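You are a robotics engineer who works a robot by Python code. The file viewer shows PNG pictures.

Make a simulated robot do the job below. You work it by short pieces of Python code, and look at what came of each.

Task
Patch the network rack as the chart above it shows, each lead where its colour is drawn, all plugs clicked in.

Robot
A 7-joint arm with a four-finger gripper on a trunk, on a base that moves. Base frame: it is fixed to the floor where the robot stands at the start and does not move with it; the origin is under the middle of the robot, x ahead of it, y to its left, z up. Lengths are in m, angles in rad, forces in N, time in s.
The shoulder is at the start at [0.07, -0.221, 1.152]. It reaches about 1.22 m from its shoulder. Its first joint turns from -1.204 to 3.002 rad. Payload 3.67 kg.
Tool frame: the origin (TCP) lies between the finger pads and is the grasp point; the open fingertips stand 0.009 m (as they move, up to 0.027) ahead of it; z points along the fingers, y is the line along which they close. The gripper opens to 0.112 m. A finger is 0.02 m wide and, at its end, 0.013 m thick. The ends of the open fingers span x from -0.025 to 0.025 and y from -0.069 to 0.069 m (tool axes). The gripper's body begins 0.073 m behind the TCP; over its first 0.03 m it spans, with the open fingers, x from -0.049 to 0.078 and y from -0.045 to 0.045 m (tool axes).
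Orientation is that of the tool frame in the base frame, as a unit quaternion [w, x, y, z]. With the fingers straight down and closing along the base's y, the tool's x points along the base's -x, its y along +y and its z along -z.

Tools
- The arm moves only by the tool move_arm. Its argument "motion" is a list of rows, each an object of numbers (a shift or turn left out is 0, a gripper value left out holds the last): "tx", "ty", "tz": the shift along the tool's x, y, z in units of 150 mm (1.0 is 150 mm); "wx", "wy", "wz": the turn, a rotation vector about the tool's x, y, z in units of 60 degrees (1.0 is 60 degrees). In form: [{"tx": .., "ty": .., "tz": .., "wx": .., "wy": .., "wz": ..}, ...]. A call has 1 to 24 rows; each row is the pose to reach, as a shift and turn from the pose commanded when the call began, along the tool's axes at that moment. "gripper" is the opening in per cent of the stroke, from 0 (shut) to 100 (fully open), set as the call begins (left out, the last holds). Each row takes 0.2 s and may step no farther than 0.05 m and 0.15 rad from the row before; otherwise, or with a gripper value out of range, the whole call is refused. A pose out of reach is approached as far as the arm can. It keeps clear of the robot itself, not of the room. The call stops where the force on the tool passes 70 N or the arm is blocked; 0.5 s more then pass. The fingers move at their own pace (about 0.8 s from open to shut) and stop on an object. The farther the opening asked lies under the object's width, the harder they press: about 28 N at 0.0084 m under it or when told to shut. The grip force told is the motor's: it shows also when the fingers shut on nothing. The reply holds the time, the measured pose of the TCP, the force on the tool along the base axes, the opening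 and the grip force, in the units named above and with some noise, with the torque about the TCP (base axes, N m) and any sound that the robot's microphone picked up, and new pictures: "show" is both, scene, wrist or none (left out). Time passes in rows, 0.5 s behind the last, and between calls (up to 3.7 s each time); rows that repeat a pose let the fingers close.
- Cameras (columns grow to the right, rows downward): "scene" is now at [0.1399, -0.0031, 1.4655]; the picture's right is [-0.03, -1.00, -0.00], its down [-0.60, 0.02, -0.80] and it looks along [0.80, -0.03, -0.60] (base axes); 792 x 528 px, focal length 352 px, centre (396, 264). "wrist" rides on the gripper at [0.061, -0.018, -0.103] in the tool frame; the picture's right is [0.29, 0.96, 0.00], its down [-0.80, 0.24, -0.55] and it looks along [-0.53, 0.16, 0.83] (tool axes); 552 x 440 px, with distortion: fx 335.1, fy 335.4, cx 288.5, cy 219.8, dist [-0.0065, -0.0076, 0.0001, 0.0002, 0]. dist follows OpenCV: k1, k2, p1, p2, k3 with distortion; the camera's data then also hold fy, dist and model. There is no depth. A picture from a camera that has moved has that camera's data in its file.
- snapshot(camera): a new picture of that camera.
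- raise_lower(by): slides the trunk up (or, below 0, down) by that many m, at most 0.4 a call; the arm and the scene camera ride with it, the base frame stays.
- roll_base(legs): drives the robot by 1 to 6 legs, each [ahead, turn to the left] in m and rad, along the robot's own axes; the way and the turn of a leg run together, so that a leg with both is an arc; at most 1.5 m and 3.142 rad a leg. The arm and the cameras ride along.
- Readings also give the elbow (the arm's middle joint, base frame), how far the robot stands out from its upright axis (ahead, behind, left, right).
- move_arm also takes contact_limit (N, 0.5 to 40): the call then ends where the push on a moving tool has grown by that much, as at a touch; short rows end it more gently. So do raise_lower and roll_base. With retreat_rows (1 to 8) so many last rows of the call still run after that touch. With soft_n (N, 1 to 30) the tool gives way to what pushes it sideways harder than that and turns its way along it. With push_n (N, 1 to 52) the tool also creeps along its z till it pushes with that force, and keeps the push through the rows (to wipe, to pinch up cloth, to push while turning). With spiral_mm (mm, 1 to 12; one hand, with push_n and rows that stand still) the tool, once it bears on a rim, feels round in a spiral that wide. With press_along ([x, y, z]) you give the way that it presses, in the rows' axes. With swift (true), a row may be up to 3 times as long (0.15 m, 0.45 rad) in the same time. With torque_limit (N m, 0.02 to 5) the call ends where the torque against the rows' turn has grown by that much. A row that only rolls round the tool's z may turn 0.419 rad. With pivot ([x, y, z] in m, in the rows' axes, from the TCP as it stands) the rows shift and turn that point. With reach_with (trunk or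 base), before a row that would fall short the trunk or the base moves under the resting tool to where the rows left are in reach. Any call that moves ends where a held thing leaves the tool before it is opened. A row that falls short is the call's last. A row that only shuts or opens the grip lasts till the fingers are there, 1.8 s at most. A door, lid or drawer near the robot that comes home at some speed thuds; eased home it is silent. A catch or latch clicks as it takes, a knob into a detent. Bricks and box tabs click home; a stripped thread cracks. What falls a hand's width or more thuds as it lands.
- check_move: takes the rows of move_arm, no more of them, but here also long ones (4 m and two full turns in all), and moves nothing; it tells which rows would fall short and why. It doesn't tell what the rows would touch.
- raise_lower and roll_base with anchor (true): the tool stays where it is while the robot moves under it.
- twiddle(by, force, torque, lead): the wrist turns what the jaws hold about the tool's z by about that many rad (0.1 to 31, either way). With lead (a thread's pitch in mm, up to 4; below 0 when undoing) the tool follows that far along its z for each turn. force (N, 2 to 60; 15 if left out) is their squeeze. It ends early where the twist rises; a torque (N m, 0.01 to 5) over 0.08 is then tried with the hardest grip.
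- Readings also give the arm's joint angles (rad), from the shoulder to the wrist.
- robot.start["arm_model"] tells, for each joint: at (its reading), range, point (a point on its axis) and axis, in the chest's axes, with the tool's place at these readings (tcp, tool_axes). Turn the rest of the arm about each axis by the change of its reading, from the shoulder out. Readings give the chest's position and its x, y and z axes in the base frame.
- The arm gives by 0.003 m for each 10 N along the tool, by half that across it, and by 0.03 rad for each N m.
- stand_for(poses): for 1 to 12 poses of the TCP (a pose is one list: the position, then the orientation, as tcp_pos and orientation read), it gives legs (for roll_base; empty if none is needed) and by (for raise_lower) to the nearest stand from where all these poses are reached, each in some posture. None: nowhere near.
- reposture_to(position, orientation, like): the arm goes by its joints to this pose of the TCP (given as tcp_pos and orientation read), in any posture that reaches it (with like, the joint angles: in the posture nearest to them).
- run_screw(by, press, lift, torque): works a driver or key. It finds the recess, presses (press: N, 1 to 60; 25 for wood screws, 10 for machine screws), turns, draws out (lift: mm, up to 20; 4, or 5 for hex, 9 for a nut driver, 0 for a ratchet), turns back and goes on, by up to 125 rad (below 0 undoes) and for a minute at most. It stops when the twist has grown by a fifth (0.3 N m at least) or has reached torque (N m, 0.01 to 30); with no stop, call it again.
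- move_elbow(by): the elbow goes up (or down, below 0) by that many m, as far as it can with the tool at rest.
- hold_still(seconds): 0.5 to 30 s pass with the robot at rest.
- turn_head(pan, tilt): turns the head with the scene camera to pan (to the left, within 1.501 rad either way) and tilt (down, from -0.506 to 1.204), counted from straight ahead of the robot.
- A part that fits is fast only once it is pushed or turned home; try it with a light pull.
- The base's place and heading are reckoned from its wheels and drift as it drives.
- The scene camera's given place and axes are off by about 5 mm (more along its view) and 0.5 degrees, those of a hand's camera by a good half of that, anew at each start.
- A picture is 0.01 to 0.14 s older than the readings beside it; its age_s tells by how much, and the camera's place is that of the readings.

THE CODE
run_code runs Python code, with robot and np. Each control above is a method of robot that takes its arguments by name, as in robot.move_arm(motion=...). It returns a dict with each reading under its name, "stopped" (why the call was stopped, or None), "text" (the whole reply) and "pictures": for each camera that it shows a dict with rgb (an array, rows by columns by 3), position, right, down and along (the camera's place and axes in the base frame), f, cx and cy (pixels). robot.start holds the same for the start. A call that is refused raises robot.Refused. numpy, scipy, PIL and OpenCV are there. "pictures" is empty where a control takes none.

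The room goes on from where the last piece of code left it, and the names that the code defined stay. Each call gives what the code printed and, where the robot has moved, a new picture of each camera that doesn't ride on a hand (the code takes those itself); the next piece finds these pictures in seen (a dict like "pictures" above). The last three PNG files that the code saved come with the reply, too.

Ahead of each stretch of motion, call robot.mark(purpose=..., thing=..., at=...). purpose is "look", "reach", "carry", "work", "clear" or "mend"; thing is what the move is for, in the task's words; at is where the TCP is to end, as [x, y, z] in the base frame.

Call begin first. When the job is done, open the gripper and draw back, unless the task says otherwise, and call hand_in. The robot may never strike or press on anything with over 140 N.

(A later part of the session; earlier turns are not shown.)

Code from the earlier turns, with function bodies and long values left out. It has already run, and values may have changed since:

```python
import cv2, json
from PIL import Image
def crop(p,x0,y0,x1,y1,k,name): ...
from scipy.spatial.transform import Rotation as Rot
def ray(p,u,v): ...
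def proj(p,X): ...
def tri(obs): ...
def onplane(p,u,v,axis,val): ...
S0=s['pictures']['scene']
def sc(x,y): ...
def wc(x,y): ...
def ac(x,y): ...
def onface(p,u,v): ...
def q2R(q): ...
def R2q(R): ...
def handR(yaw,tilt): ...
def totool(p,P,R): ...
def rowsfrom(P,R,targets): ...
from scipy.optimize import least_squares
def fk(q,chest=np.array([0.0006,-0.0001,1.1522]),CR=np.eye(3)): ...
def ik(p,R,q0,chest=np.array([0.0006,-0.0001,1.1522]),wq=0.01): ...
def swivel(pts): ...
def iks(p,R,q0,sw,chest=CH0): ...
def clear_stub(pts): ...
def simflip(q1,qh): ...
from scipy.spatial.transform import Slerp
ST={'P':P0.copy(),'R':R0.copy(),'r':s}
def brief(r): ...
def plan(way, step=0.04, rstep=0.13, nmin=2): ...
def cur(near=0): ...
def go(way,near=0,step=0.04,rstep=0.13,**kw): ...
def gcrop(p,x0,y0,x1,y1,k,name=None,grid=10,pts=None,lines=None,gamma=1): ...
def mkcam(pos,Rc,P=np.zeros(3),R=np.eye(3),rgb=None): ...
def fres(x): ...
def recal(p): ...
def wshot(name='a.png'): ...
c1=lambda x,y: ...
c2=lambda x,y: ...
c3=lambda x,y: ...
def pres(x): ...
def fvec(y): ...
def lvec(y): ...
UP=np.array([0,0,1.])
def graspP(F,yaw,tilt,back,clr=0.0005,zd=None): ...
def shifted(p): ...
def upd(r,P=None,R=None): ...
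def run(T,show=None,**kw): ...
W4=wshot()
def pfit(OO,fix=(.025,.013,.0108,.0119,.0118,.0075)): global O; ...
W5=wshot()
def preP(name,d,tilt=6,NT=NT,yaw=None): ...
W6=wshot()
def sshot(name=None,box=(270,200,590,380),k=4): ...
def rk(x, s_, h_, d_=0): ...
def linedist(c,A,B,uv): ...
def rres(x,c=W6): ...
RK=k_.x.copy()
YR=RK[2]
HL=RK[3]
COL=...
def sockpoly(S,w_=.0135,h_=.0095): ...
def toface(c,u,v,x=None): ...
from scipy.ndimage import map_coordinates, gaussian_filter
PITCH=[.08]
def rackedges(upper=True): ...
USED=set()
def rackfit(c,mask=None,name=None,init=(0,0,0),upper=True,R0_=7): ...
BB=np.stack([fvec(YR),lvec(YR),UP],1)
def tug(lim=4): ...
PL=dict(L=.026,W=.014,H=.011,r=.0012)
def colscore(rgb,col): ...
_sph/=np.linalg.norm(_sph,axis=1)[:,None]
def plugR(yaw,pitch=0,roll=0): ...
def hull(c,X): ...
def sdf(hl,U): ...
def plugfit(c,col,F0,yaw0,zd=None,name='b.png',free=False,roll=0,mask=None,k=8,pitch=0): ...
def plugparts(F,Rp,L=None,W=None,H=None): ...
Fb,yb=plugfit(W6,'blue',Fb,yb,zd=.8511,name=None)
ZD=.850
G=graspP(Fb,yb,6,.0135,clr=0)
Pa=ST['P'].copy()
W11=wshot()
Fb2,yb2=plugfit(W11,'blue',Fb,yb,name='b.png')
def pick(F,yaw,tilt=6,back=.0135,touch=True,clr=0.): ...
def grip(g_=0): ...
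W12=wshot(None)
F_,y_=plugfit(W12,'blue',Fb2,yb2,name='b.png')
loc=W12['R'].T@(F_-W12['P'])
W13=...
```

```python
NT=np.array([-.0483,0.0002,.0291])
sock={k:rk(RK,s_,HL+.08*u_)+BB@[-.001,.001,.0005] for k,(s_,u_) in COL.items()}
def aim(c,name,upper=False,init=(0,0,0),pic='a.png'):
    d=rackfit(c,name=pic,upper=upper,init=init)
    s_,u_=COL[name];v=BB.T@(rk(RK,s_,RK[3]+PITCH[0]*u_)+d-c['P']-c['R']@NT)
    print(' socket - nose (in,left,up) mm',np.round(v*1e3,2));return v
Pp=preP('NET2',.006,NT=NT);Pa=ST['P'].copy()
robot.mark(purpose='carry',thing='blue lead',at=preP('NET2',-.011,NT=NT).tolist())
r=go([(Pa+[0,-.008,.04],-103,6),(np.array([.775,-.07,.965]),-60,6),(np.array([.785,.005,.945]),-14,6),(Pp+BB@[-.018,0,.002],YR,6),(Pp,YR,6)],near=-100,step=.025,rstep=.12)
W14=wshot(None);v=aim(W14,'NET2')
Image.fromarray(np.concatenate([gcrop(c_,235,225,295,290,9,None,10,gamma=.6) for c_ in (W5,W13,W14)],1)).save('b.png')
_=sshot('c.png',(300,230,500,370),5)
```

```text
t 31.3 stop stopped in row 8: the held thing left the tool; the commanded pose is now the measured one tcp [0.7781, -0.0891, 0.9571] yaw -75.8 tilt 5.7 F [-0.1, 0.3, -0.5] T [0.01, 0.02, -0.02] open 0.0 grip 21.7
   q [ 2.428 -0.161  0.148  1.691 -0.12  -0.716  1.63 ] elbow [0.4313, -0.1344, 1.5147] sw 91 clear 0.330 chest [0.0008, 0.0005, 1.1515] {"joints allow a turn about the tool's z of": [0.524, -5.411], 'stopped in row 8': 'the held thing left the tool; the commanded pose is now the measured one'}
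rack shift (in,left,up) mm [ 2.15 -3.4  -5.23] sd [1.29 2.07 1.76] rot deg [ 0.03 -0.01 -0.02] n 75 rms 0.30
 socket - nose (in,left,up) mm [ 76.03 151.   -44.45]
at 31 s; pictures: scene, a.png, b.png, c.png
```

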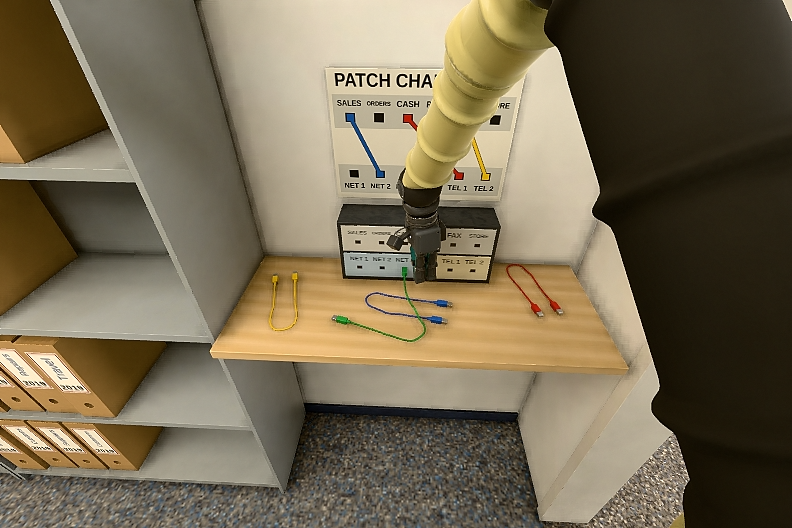

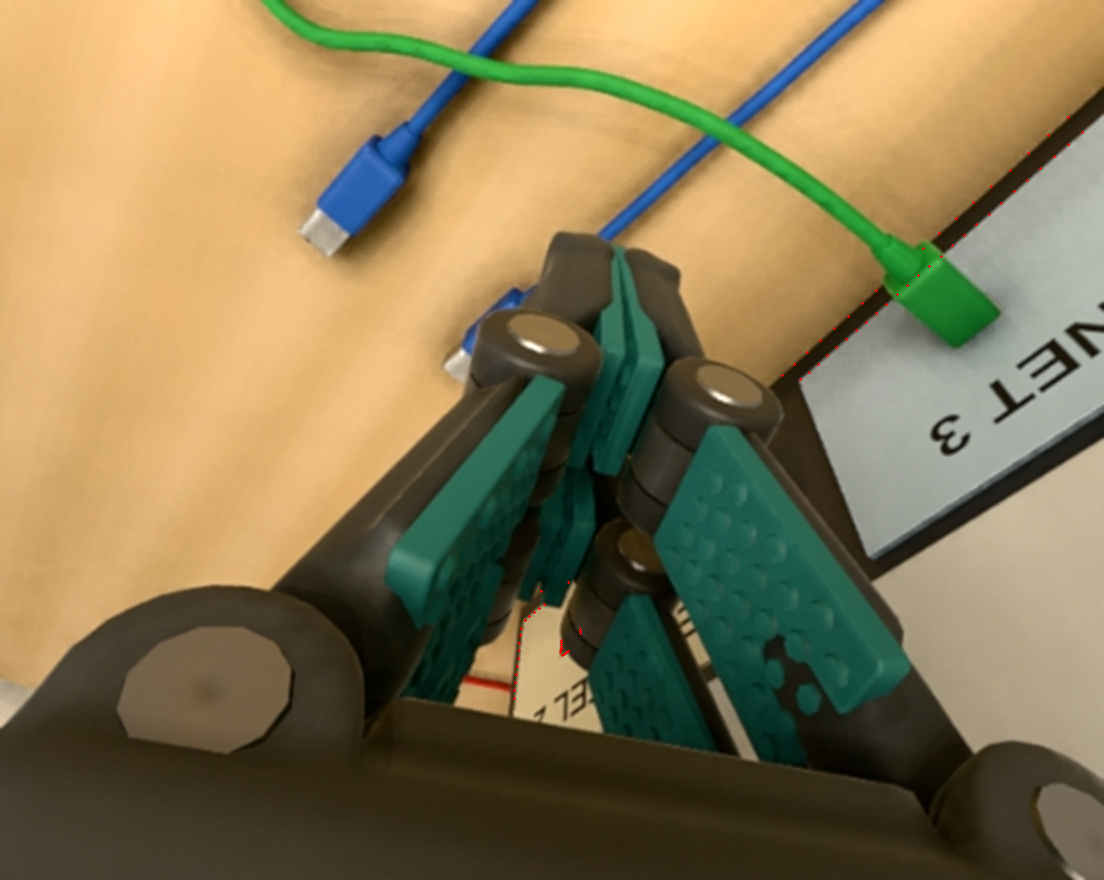

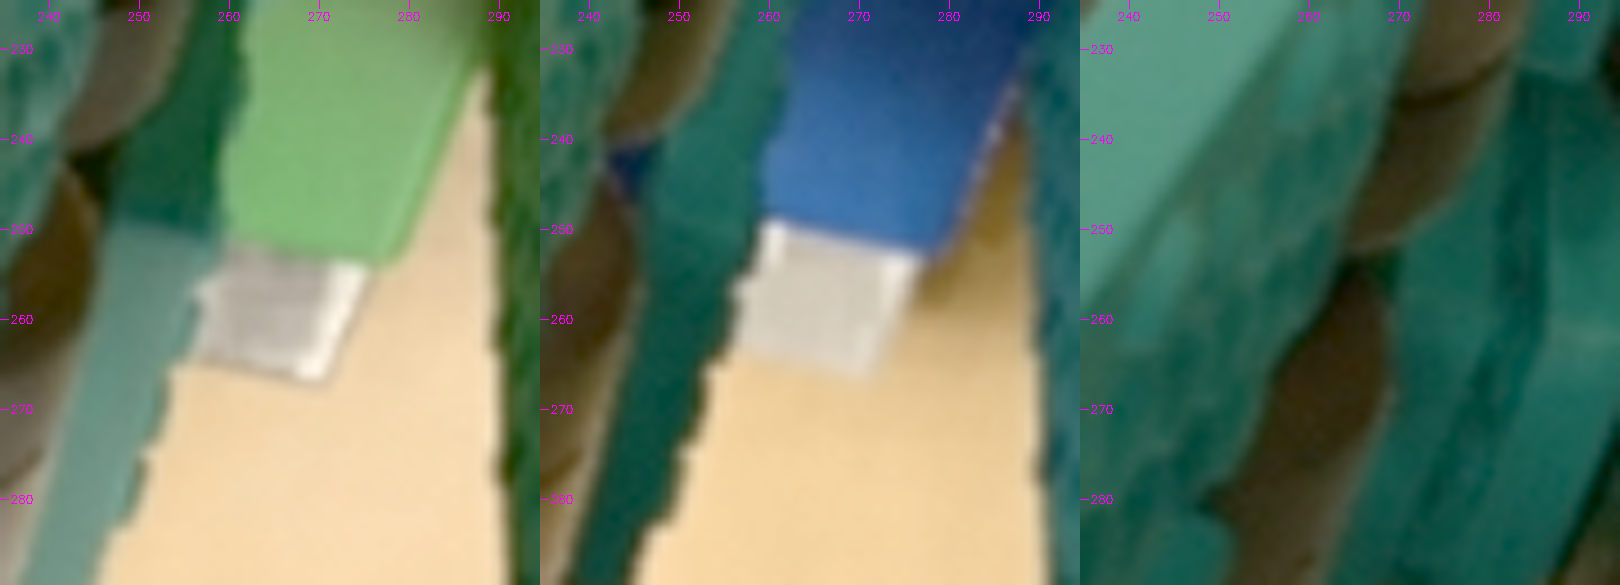

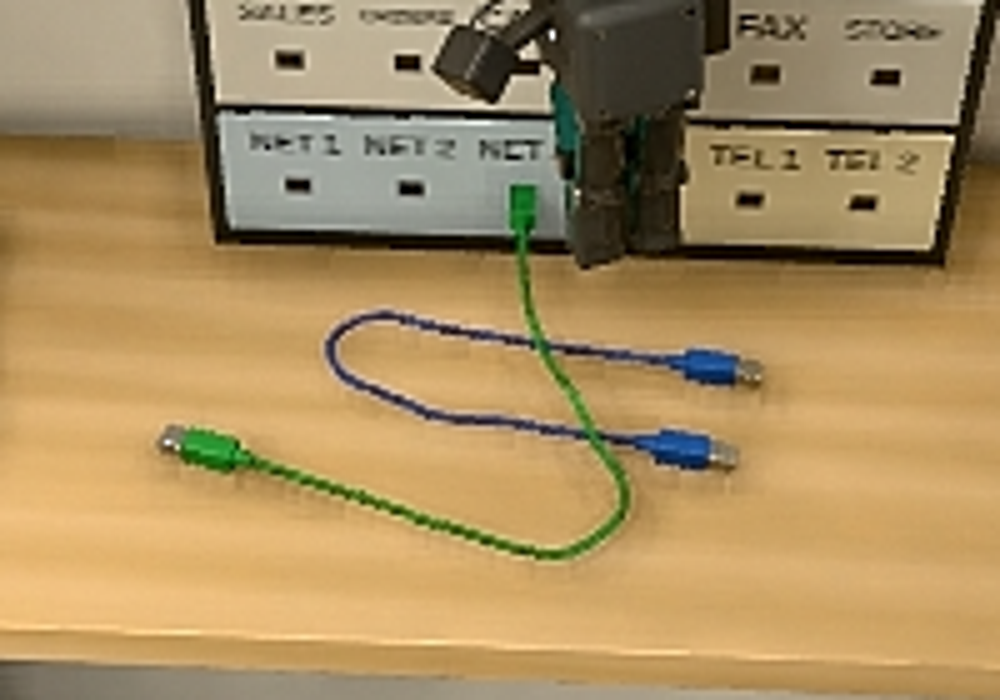

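```python
Sa=sshot();print(r['text'])
Image.fromarray(np.concatenate([gcrop(S0,320,255,470,350,6,None,10),gcrop(Sa,320,255,470,350,6,None,10)],0)).save('a.png')
# green cable line in the two wrist views, by triangulation against the scene view
def skel(c,col,mask=None):
    m=(colscore(c['rgb'],col)>.5)
    if mask is not None:m&=mask==0
    return m
print('b2',plugfit(W13,'blue',(.718,-.133),-105,name='b.png'))
print('b2',plugfit(W14,'blue',(.718,-.133),-105,name=None))
for nm,uv in dict(cable_a=(880,3),cable_b=(725,128),cable_c=(610,232),nose_corner=(443,366),body=(515,292)).items(): print(nm,onplane(W14,uv[0]/2,uv[1]/2,2,.8525 if 'cable' in nm else .86))
```

```text
time: 31.3
tcp_pos: [0.7781, -0.0891, 0.9571]
orientation: [0.041, 0.613, 0.788, -0.028]
ft_force: [-0.1, 0.3, -0.5]
wrist_torque: [0.01, 0.02, -0.02]
opening: 0.0
grasp_force: 21.7
joint angles: [2.428, -0.161, 0.148, 1.691, -0.12, -0.716, 1.63]
elbow: [0.4313, -0.1344, 1.5147]
joints allow a turn about the tool's z of: [0.524, -5.411]
trunk travel left (down, up): [-0.6, 0.24]
robot x, y, heading: [0.0004, 0.0035, -0.003]
stands out: [0.838, 0.28, 0.3, 0.3]
chest position: [0.0008, 0.0005, 1.1515]
chest axes: [[1.0, 0.0, -0.0008], [0.0, 1.0, 0.0001], [0.0008, -0.0001, 1.0]]
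head pan, tilt: [-0.033, 0.648]
stopped in row 8: the held thing left the tool; the commanded pose is now the measured one
blue front [ 0.7131 -0.1284  0.8555] yaw -108.4 rms 0.192
b2 (array([ 0.7131, -0.1284,  0.8555]), np.float64(-108.41779710765002))
blue front [ 0.7153 -0.129   0.8555] yaw -106.4 rms 0.109
b2 (array([ 0.7153, -0.129 ,  0.8555]), np.float64(-106.40035790788359))
cable_a [ 0.8133 -0.0073  0.8525]
cable_b [ 0.7991 -0.0503  0.8525]
cable_c [ 0.7881 -0.0917  0.8525]
nose_corner [ 0.7635 -0.1581  0.86  ]
body [ 0.7716 -0.1209  0.86  ]
at 31 s; pictures: a.png, b.png
```

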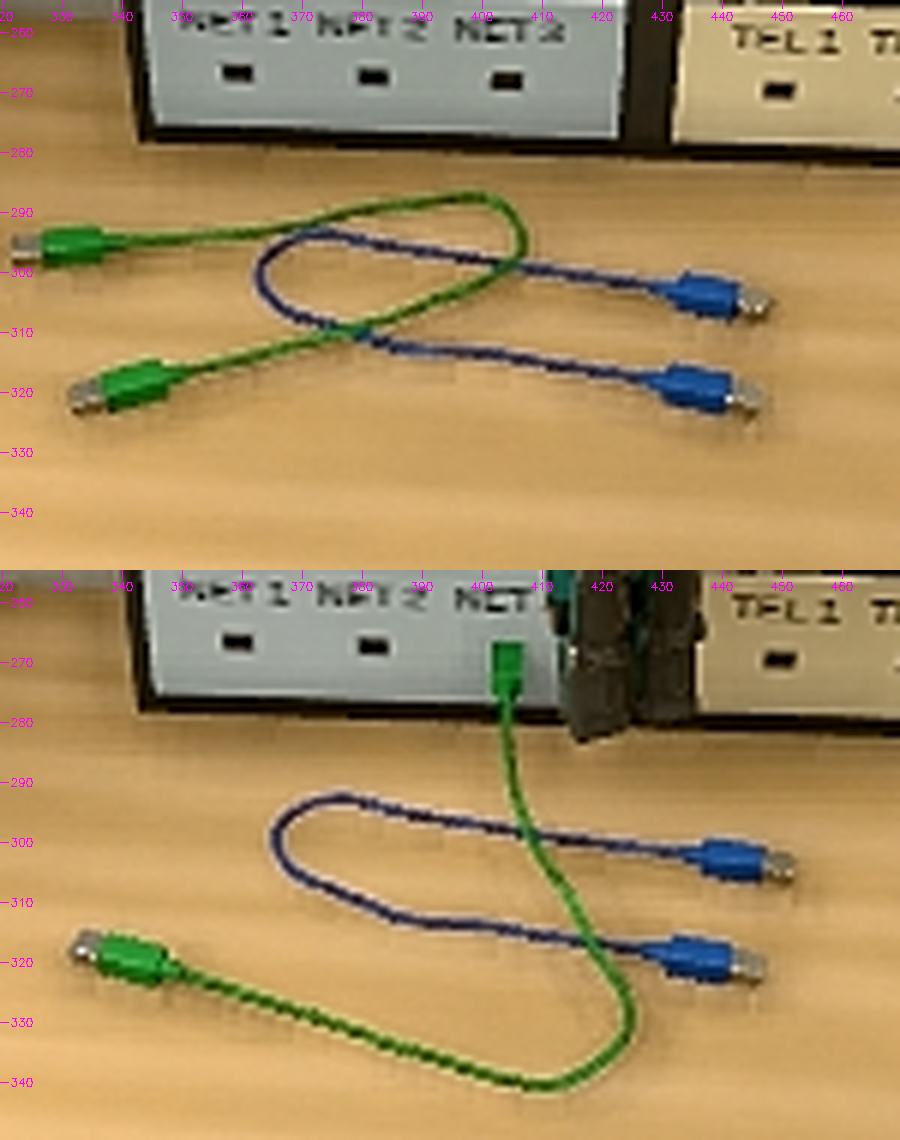

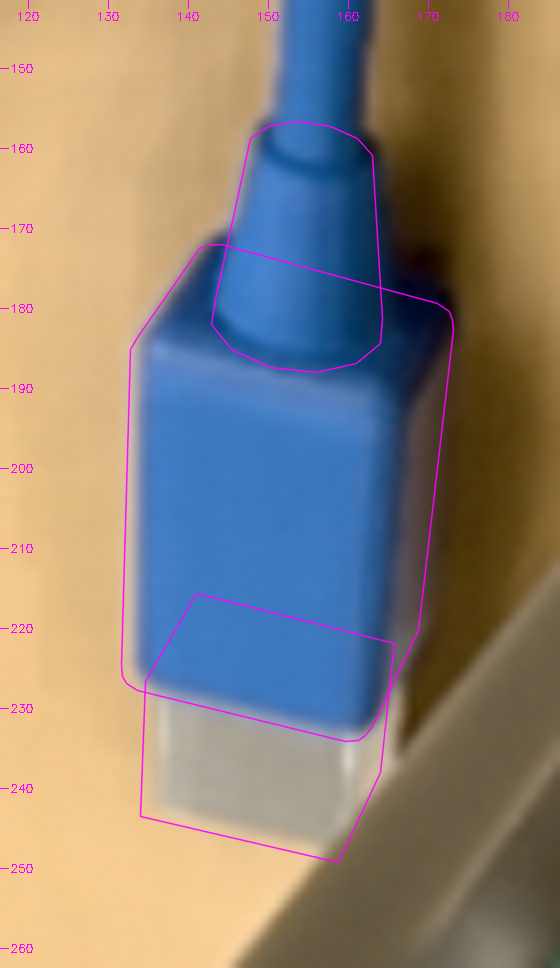

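```python
Fb=np.array([.7715,-.1495,.8555]);yb=-104
G=graspP(Fb,yb,6,.0135,clr=0)
robot.mark(purpose='mend',thing='blue lead',at=G.tolist())
r=go([(G+[0,0,.026],yb,6)],near=-80,step=.02,rstep=.12,gripper=29)
W15=wshot()
Fb2,yb2=plugfit(W15,'blue',Fb,yb,name='b.png')
```

```text
t 33.0 stop None tcp [0.7806, -0.1106, 0.9058] yaw -104.1 tilt 6.0 F [0.3, 0.2, 0.5] T [-0.03, 0.02, 0.05] open 0.0322 grip 0.1
   q [ 2.34  -0.223  0.04   1.66   0.045 -0.712  1.969] elbow [0.4564, -0.1043, 1.4798] sw 97 clear 0.348 chest [-0.0002, -0.0008, 1.1521] {"joints allow a turn about the tool's z of": [0.349, -5.76]}
blue front [ 0.7722 -0.1513  0.8555] yaw -104.6 rms 0.093
at 33 s; pictures: scene, a.png, b.png
```

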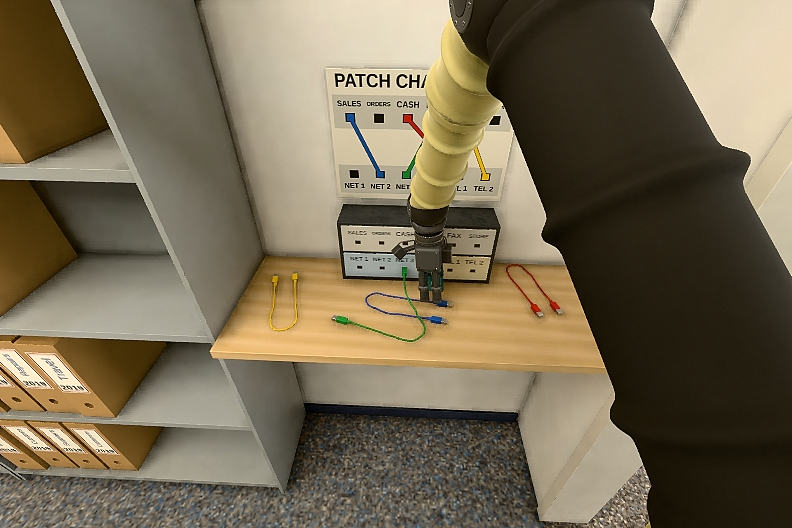

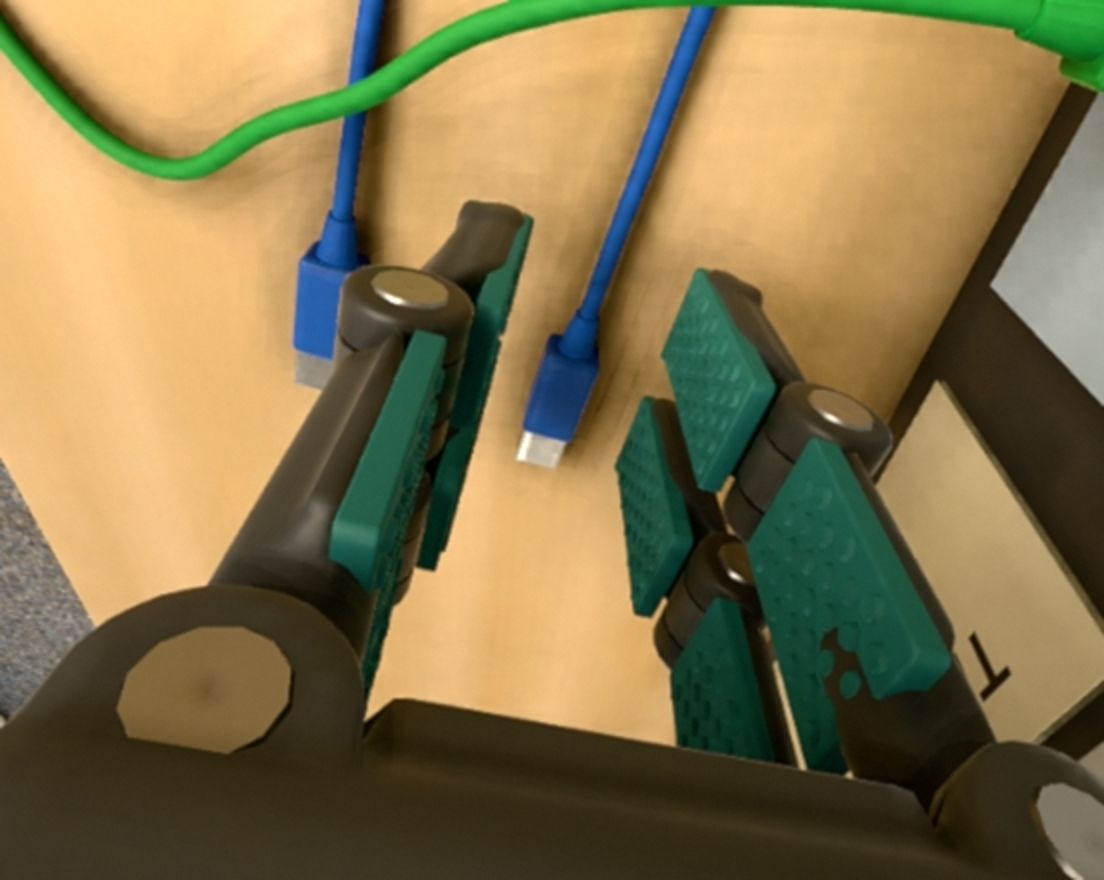

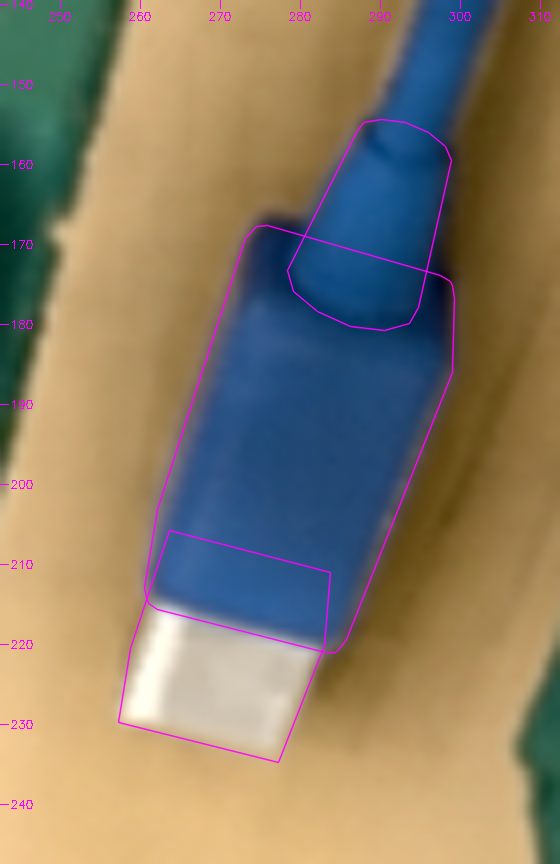

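```python
r=pick(Fb2,yb2,back=.013)
W16=wshot(None);F_,y_=plugfit(W16,'blue',Fb2,yb2,name=None)
loc=W16['R'].T@(F_-W16['P']);print('body front in tool',loc)
assert abs(loc[0]+.038)<.003 and abs(loc[1])<.004
r=run([(ST['P']-UP*.0008,ST['R'])],gripper=0);W17=wshot(None)
Pa=ST['P'].copy()
robot.mark(purpose='carry',thing='blue lead, out from under the green lead',at=[.76,-.34,.96])
r=go([(Pa+fvec(yb2)*.03+UP*.012,yb2,6),(Pa+[-.014,-.13,.035],-97,6)],near=-100,step=.018)
W18=wshot()
Image.fromarray(np.concatenate([gcrop(c_,235,195,305,290,7,None,10,gamma=.6) for c_ in (W5,W17,W18)],1)).save('b.png')
_=sshot('c.png',(320,230,580,370),4)
```

```text
t 35.7 stop stopped in row 10: the force on the tool changed by as much as was asked; the commanded pose now lies on the row's line, as far along as the tool got tcp [0.7847, -0.1109, 0.8812] yaw -104.4 tilt 6.1 F [-0.4, -1.1, 1.3] T [-0.01, -0.01, 0.02] open 0.0322 grip 0.1
   q [ 2.299 -0.229  0.031  1.648  0.054 -0.682  1.972] elbow [0.4732, -0.099, 1.4636] sw 97 clear 0.347 chest [-0.0002, -0.001, 1.1521] {"joints allow a turn about the tool's z of": [0.349, -5.76], 'stopped in row 10': "the force on the tool changed by as much as was asked; the commanded pose now lies on the row's line, as far along as the tool got"}
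G [ 0.7824 -0.112   0.8795] off [2.3 1.1 1.7]
blue front [ 0.7732 -0.1527  0.8555] yaw -104.2 rms 0.118
body front in tool [-0.0404 -0.0008  0.0301]
t 36.2 stop None tcp [0.7827, -0.1106, 0.8795] yaw -104.4 tilt 6.1 F [-0.1, 0.8, 3.1] T [-0.02, 0.05, -0.04] open 0.0139 grip 27.8
   q [ 2.299 -0.23   0.03   1.649  0.054 -0.681  1.972] elbow [0.4732, -0.099, 1.4636] sw 97 clear 0.347 chest [-0.0003, -0.001, 1.1521] {"joints allow a turn about the tool's z of": [0.349, -5.76]}
t 38.5 stop None tcp [0.7683, -0.2428, 0.9149] yaw -97.4 tilt 6.3 F [-0.1, -0.3, -0.4] T [-0.02, 0.0, -0.01] open 0.0139 grip 27.1
   q [ 2.372 -0.061 -0.047  1.74  -0.058 -0.646  1.756] elbow [0.4566, -0.1915, 1.4976] sw 94 clear 0.252 chest [-0.0002, -0.0011, 1.152] {"joints allow a turn about the tool's z of": [1.396, -5.585]}
at 38 s; pictures: scene, a.png, b.png, c.png
```

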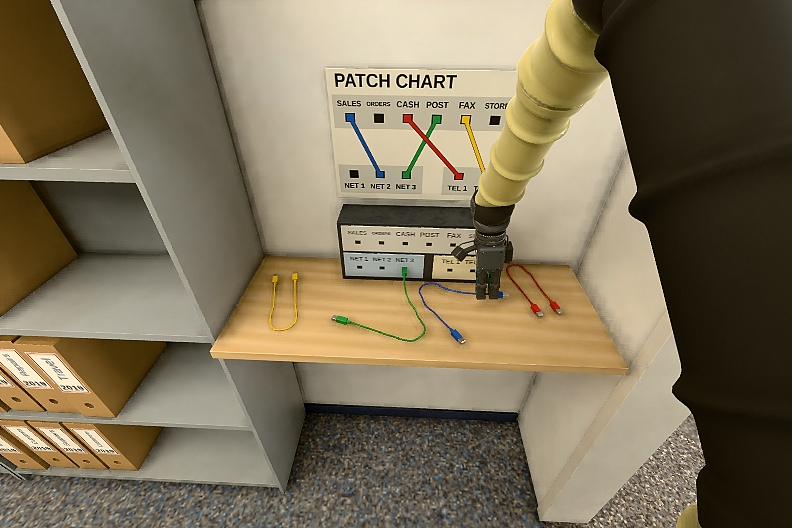

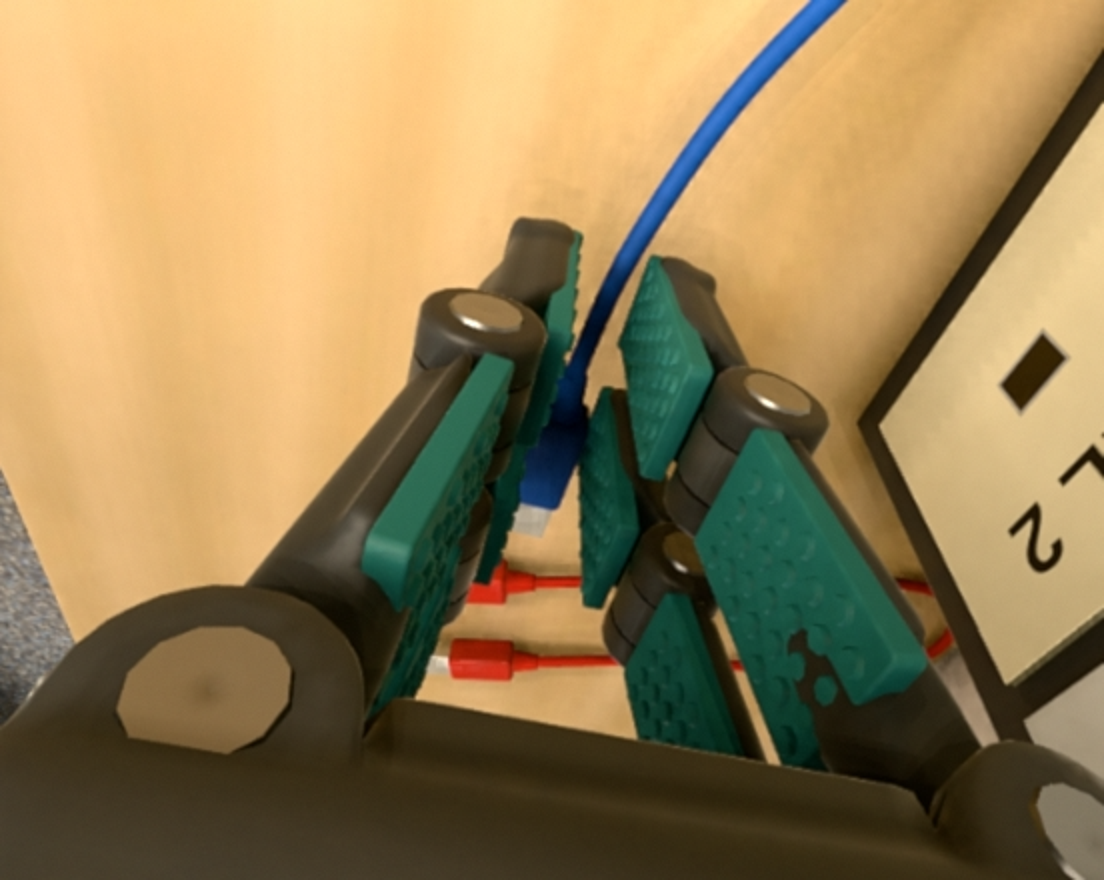

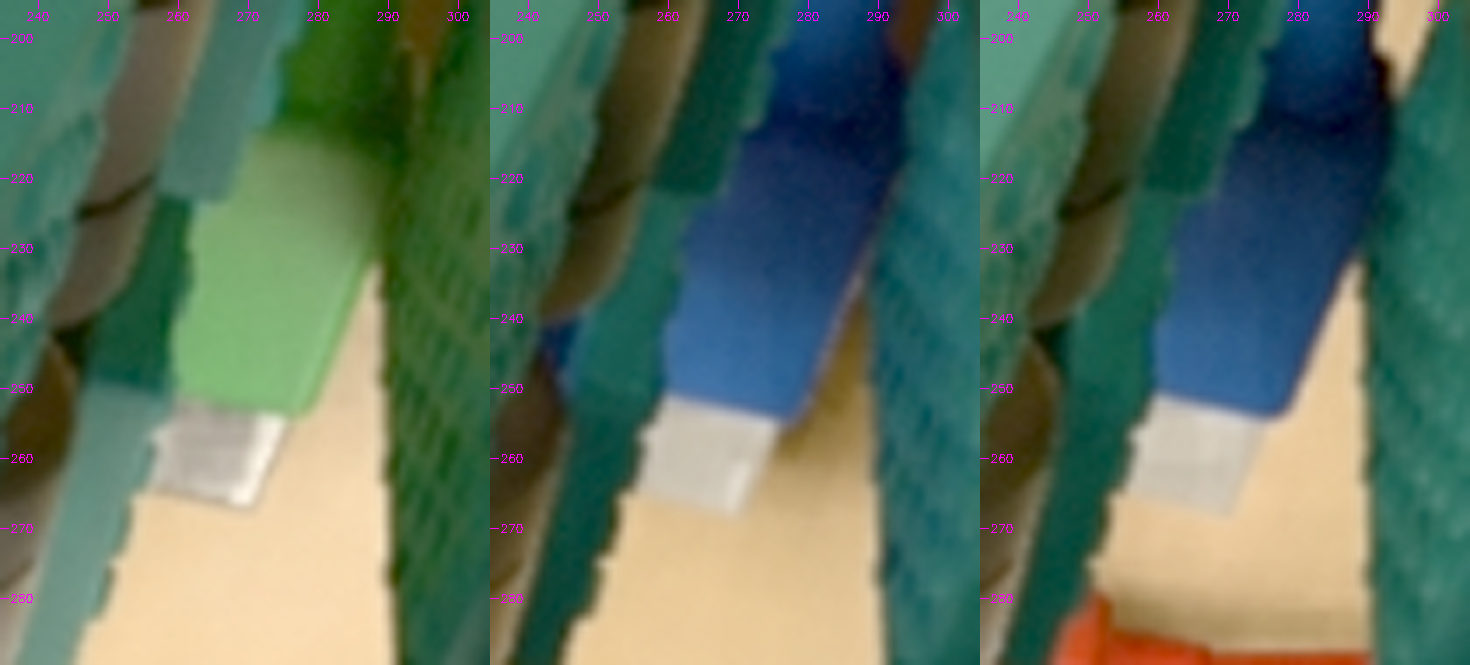

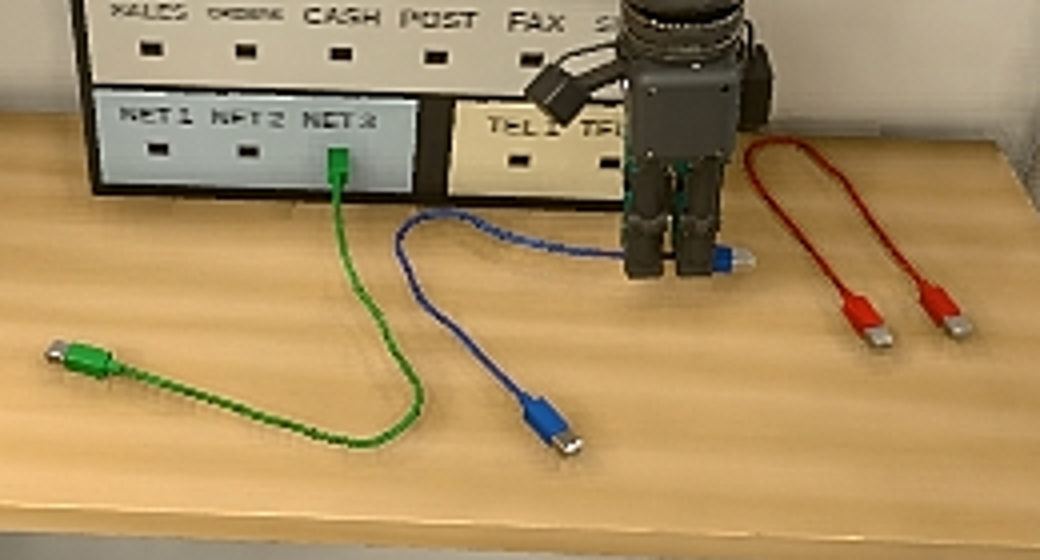

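```python
robot.mark(purpose='carry',thing='blue lead',at=preP('NET2',-.011,NT=NT).tolist())
r=go([(np.array([.78,-.225,.99]),-85,6),(np.array([.785,-.11,1.05]),-45,6)],near=-100,step=.022,rstep=.1)
W19=wshot()
_=sshot('c.png',(320,200,580,370),4)
```

```text
t 41.2 stop None tcp [0.7839, -0.1085, 1.0489] yaw -45.0 tilt 5.8 F [-0.1, 0.3, -0.2] T [0.03, -0.01, 0.01] open 0.0139 grip 27.2
   q [ 2.527  0.     0.251  1.693 -0.312 -0.812  1.201] elbow [0.399, -0.2127, 1.558] sw 82 clear 0.266 chest [-0.0003, -0.0012, 1.1523] {"joints allow a turn about the tool's z of": [1.222, -4.712]}
at 42 s; pictures: scene, a.png, c.png
```

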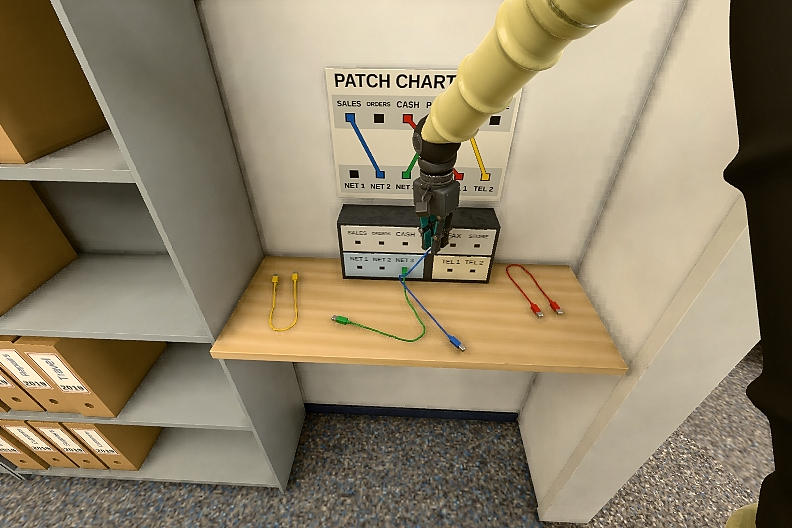

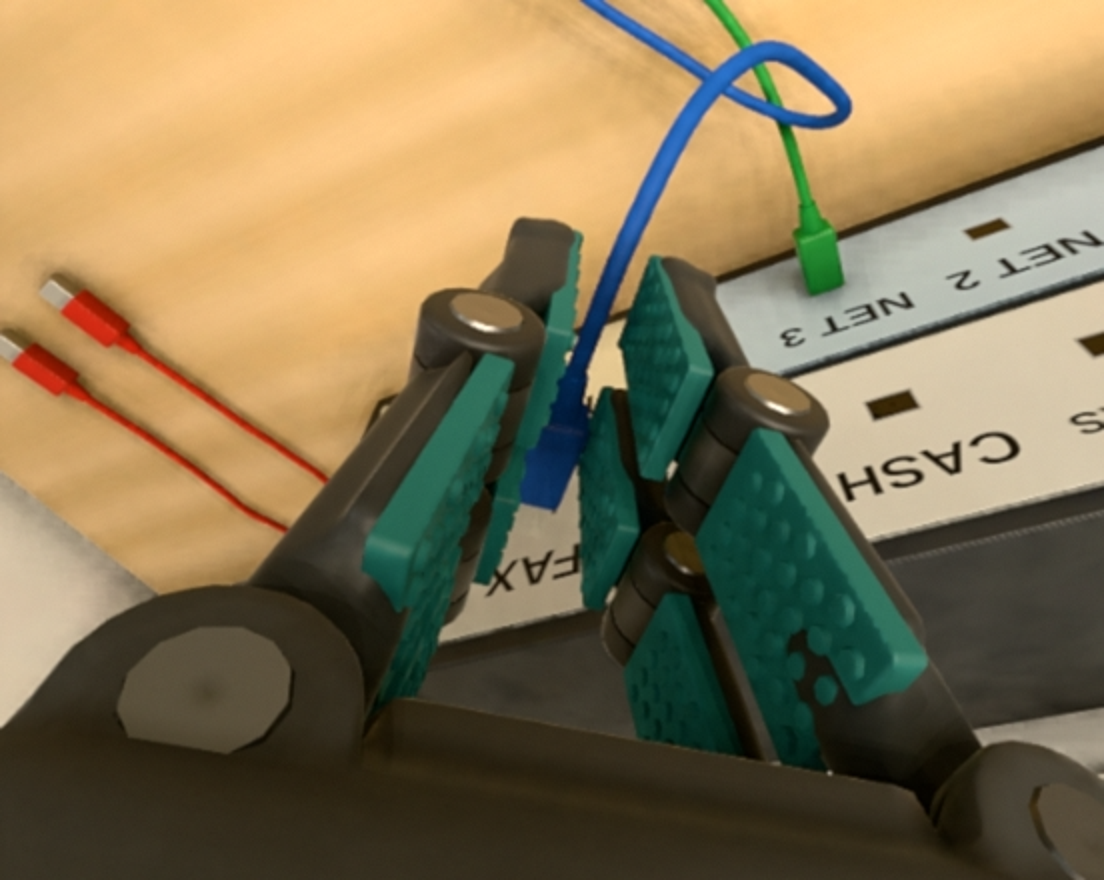

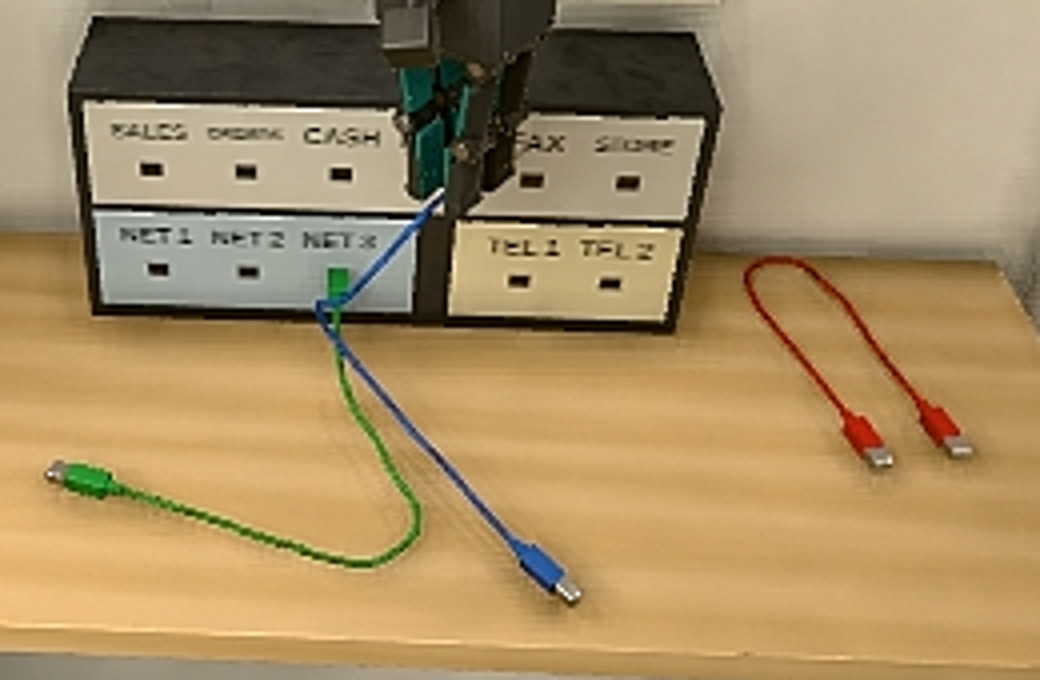

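```python
Pp=preP('NET2',.006,NT=NT)
r=go([(np.array([.79,-.01,1.03]),-18,6),(Pp+BB@[-.02,.004,.035],-7,6)],near=-40,step=.022,rstep=.1)
W20=wshot()
_=sshot('c.png',(320,200,580,370),4)
print('upper socket CASH',toface(W19,891/2,404/2),'NET2',toface(W19,987/2,228/2))
```

```text
t 44.0 stop None tcp [0.8007, 0.0213, 0.9544] yaw -6.9 tilt 6.2 F [-0.2, 0.4, -0.3] T [-0.01, 0.04, 0.01] open 0.0146 grip 28.0
   q [ 2.33  -0.058  0.431  1.6   -0.494 -0.728  0.82 ] elbow [0.4703, -0.1757, 1.4873] sw 75 clear 0.277 chest [-0.0002, -0.0011, 1.1518] {"joints allow a turn about the tool's z of": [1.396, -4.189]}
upper socket CASH [0.0322 0.0788] NET2 [ 0.0936 -0.0024]
at 44 s; pictures: scene, a.png, c.png
```

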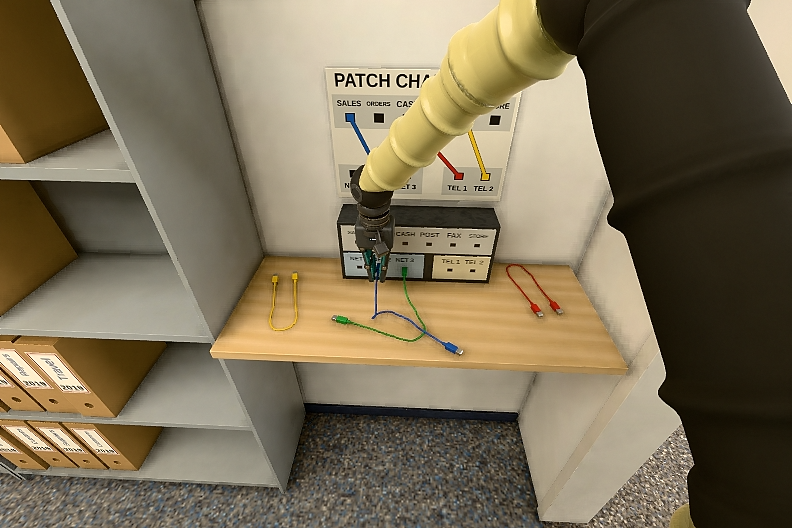

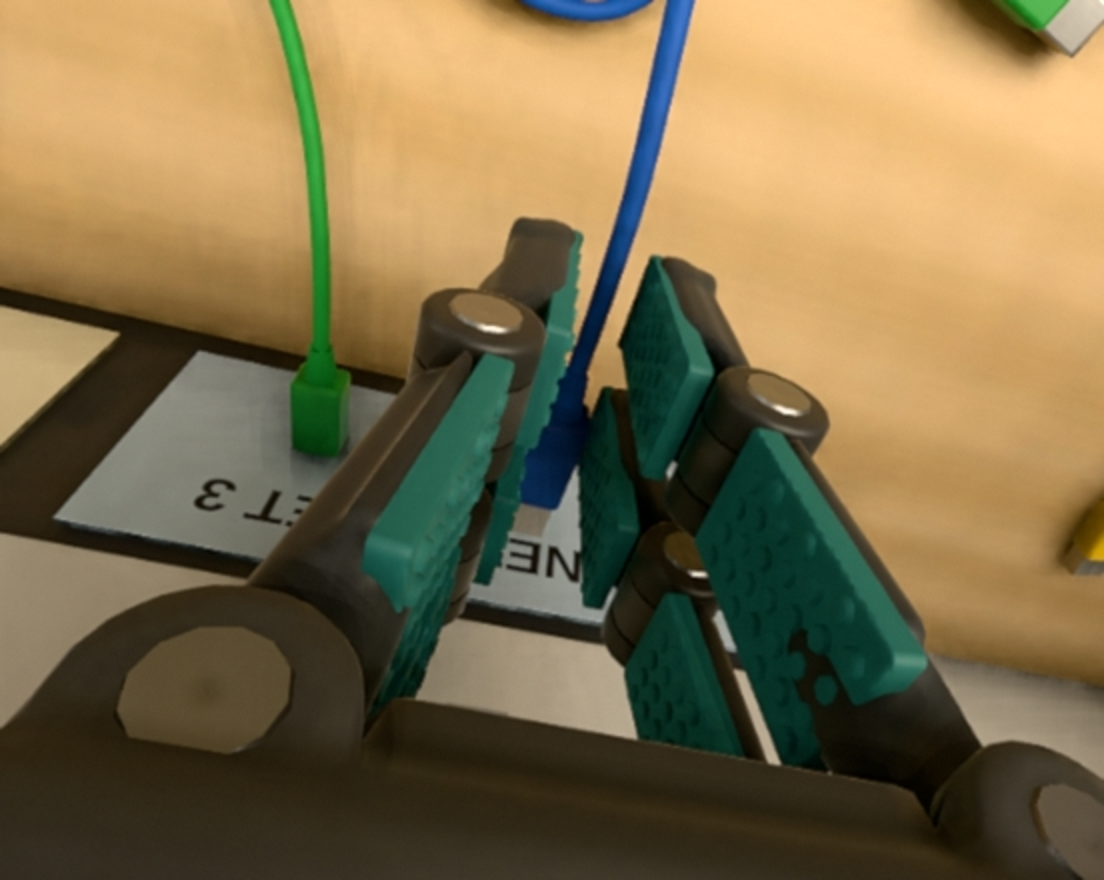

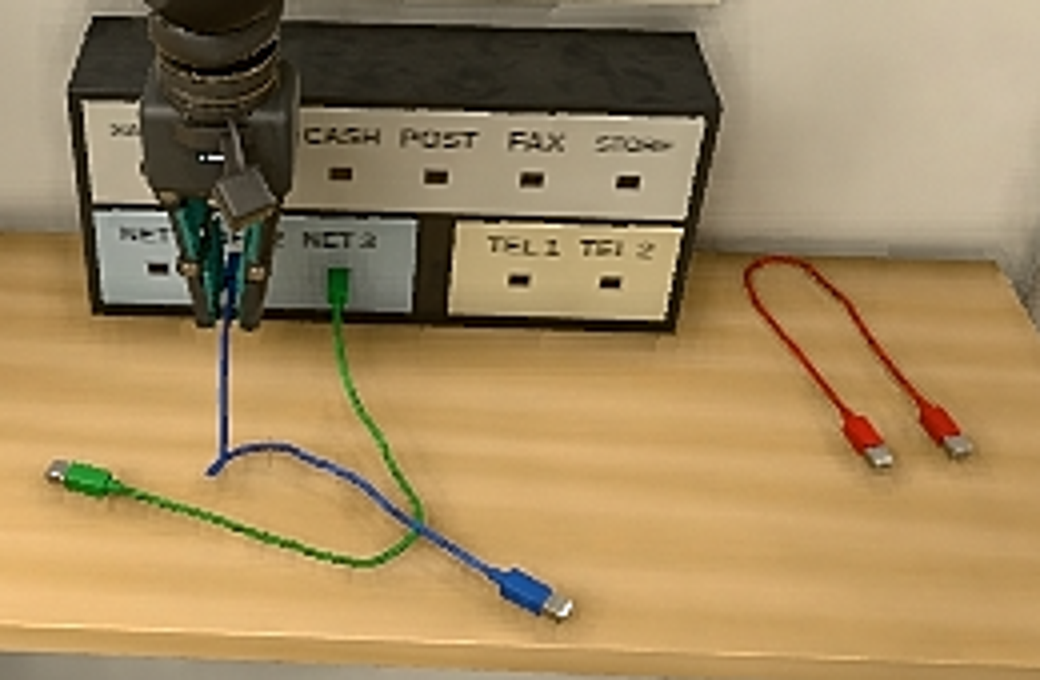

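```python
Image.fromarray(np.concatenate([gcrop(c_,240,180,305,280,8,None,10,gamma=.55) for c_ in (W18,W19,W20)],1)).save('b.png')
Image.fromarray(np.concatenate([gcrop(c_,200,90,420,320,3,None,20,gamma=.7) for c_ in (W18,W20)],1)).save('a.png')
_=sshot('c.png',(355,290,475,365),9)
```

```text
at 44 s; pictures: b.png, a.png, c.png
```

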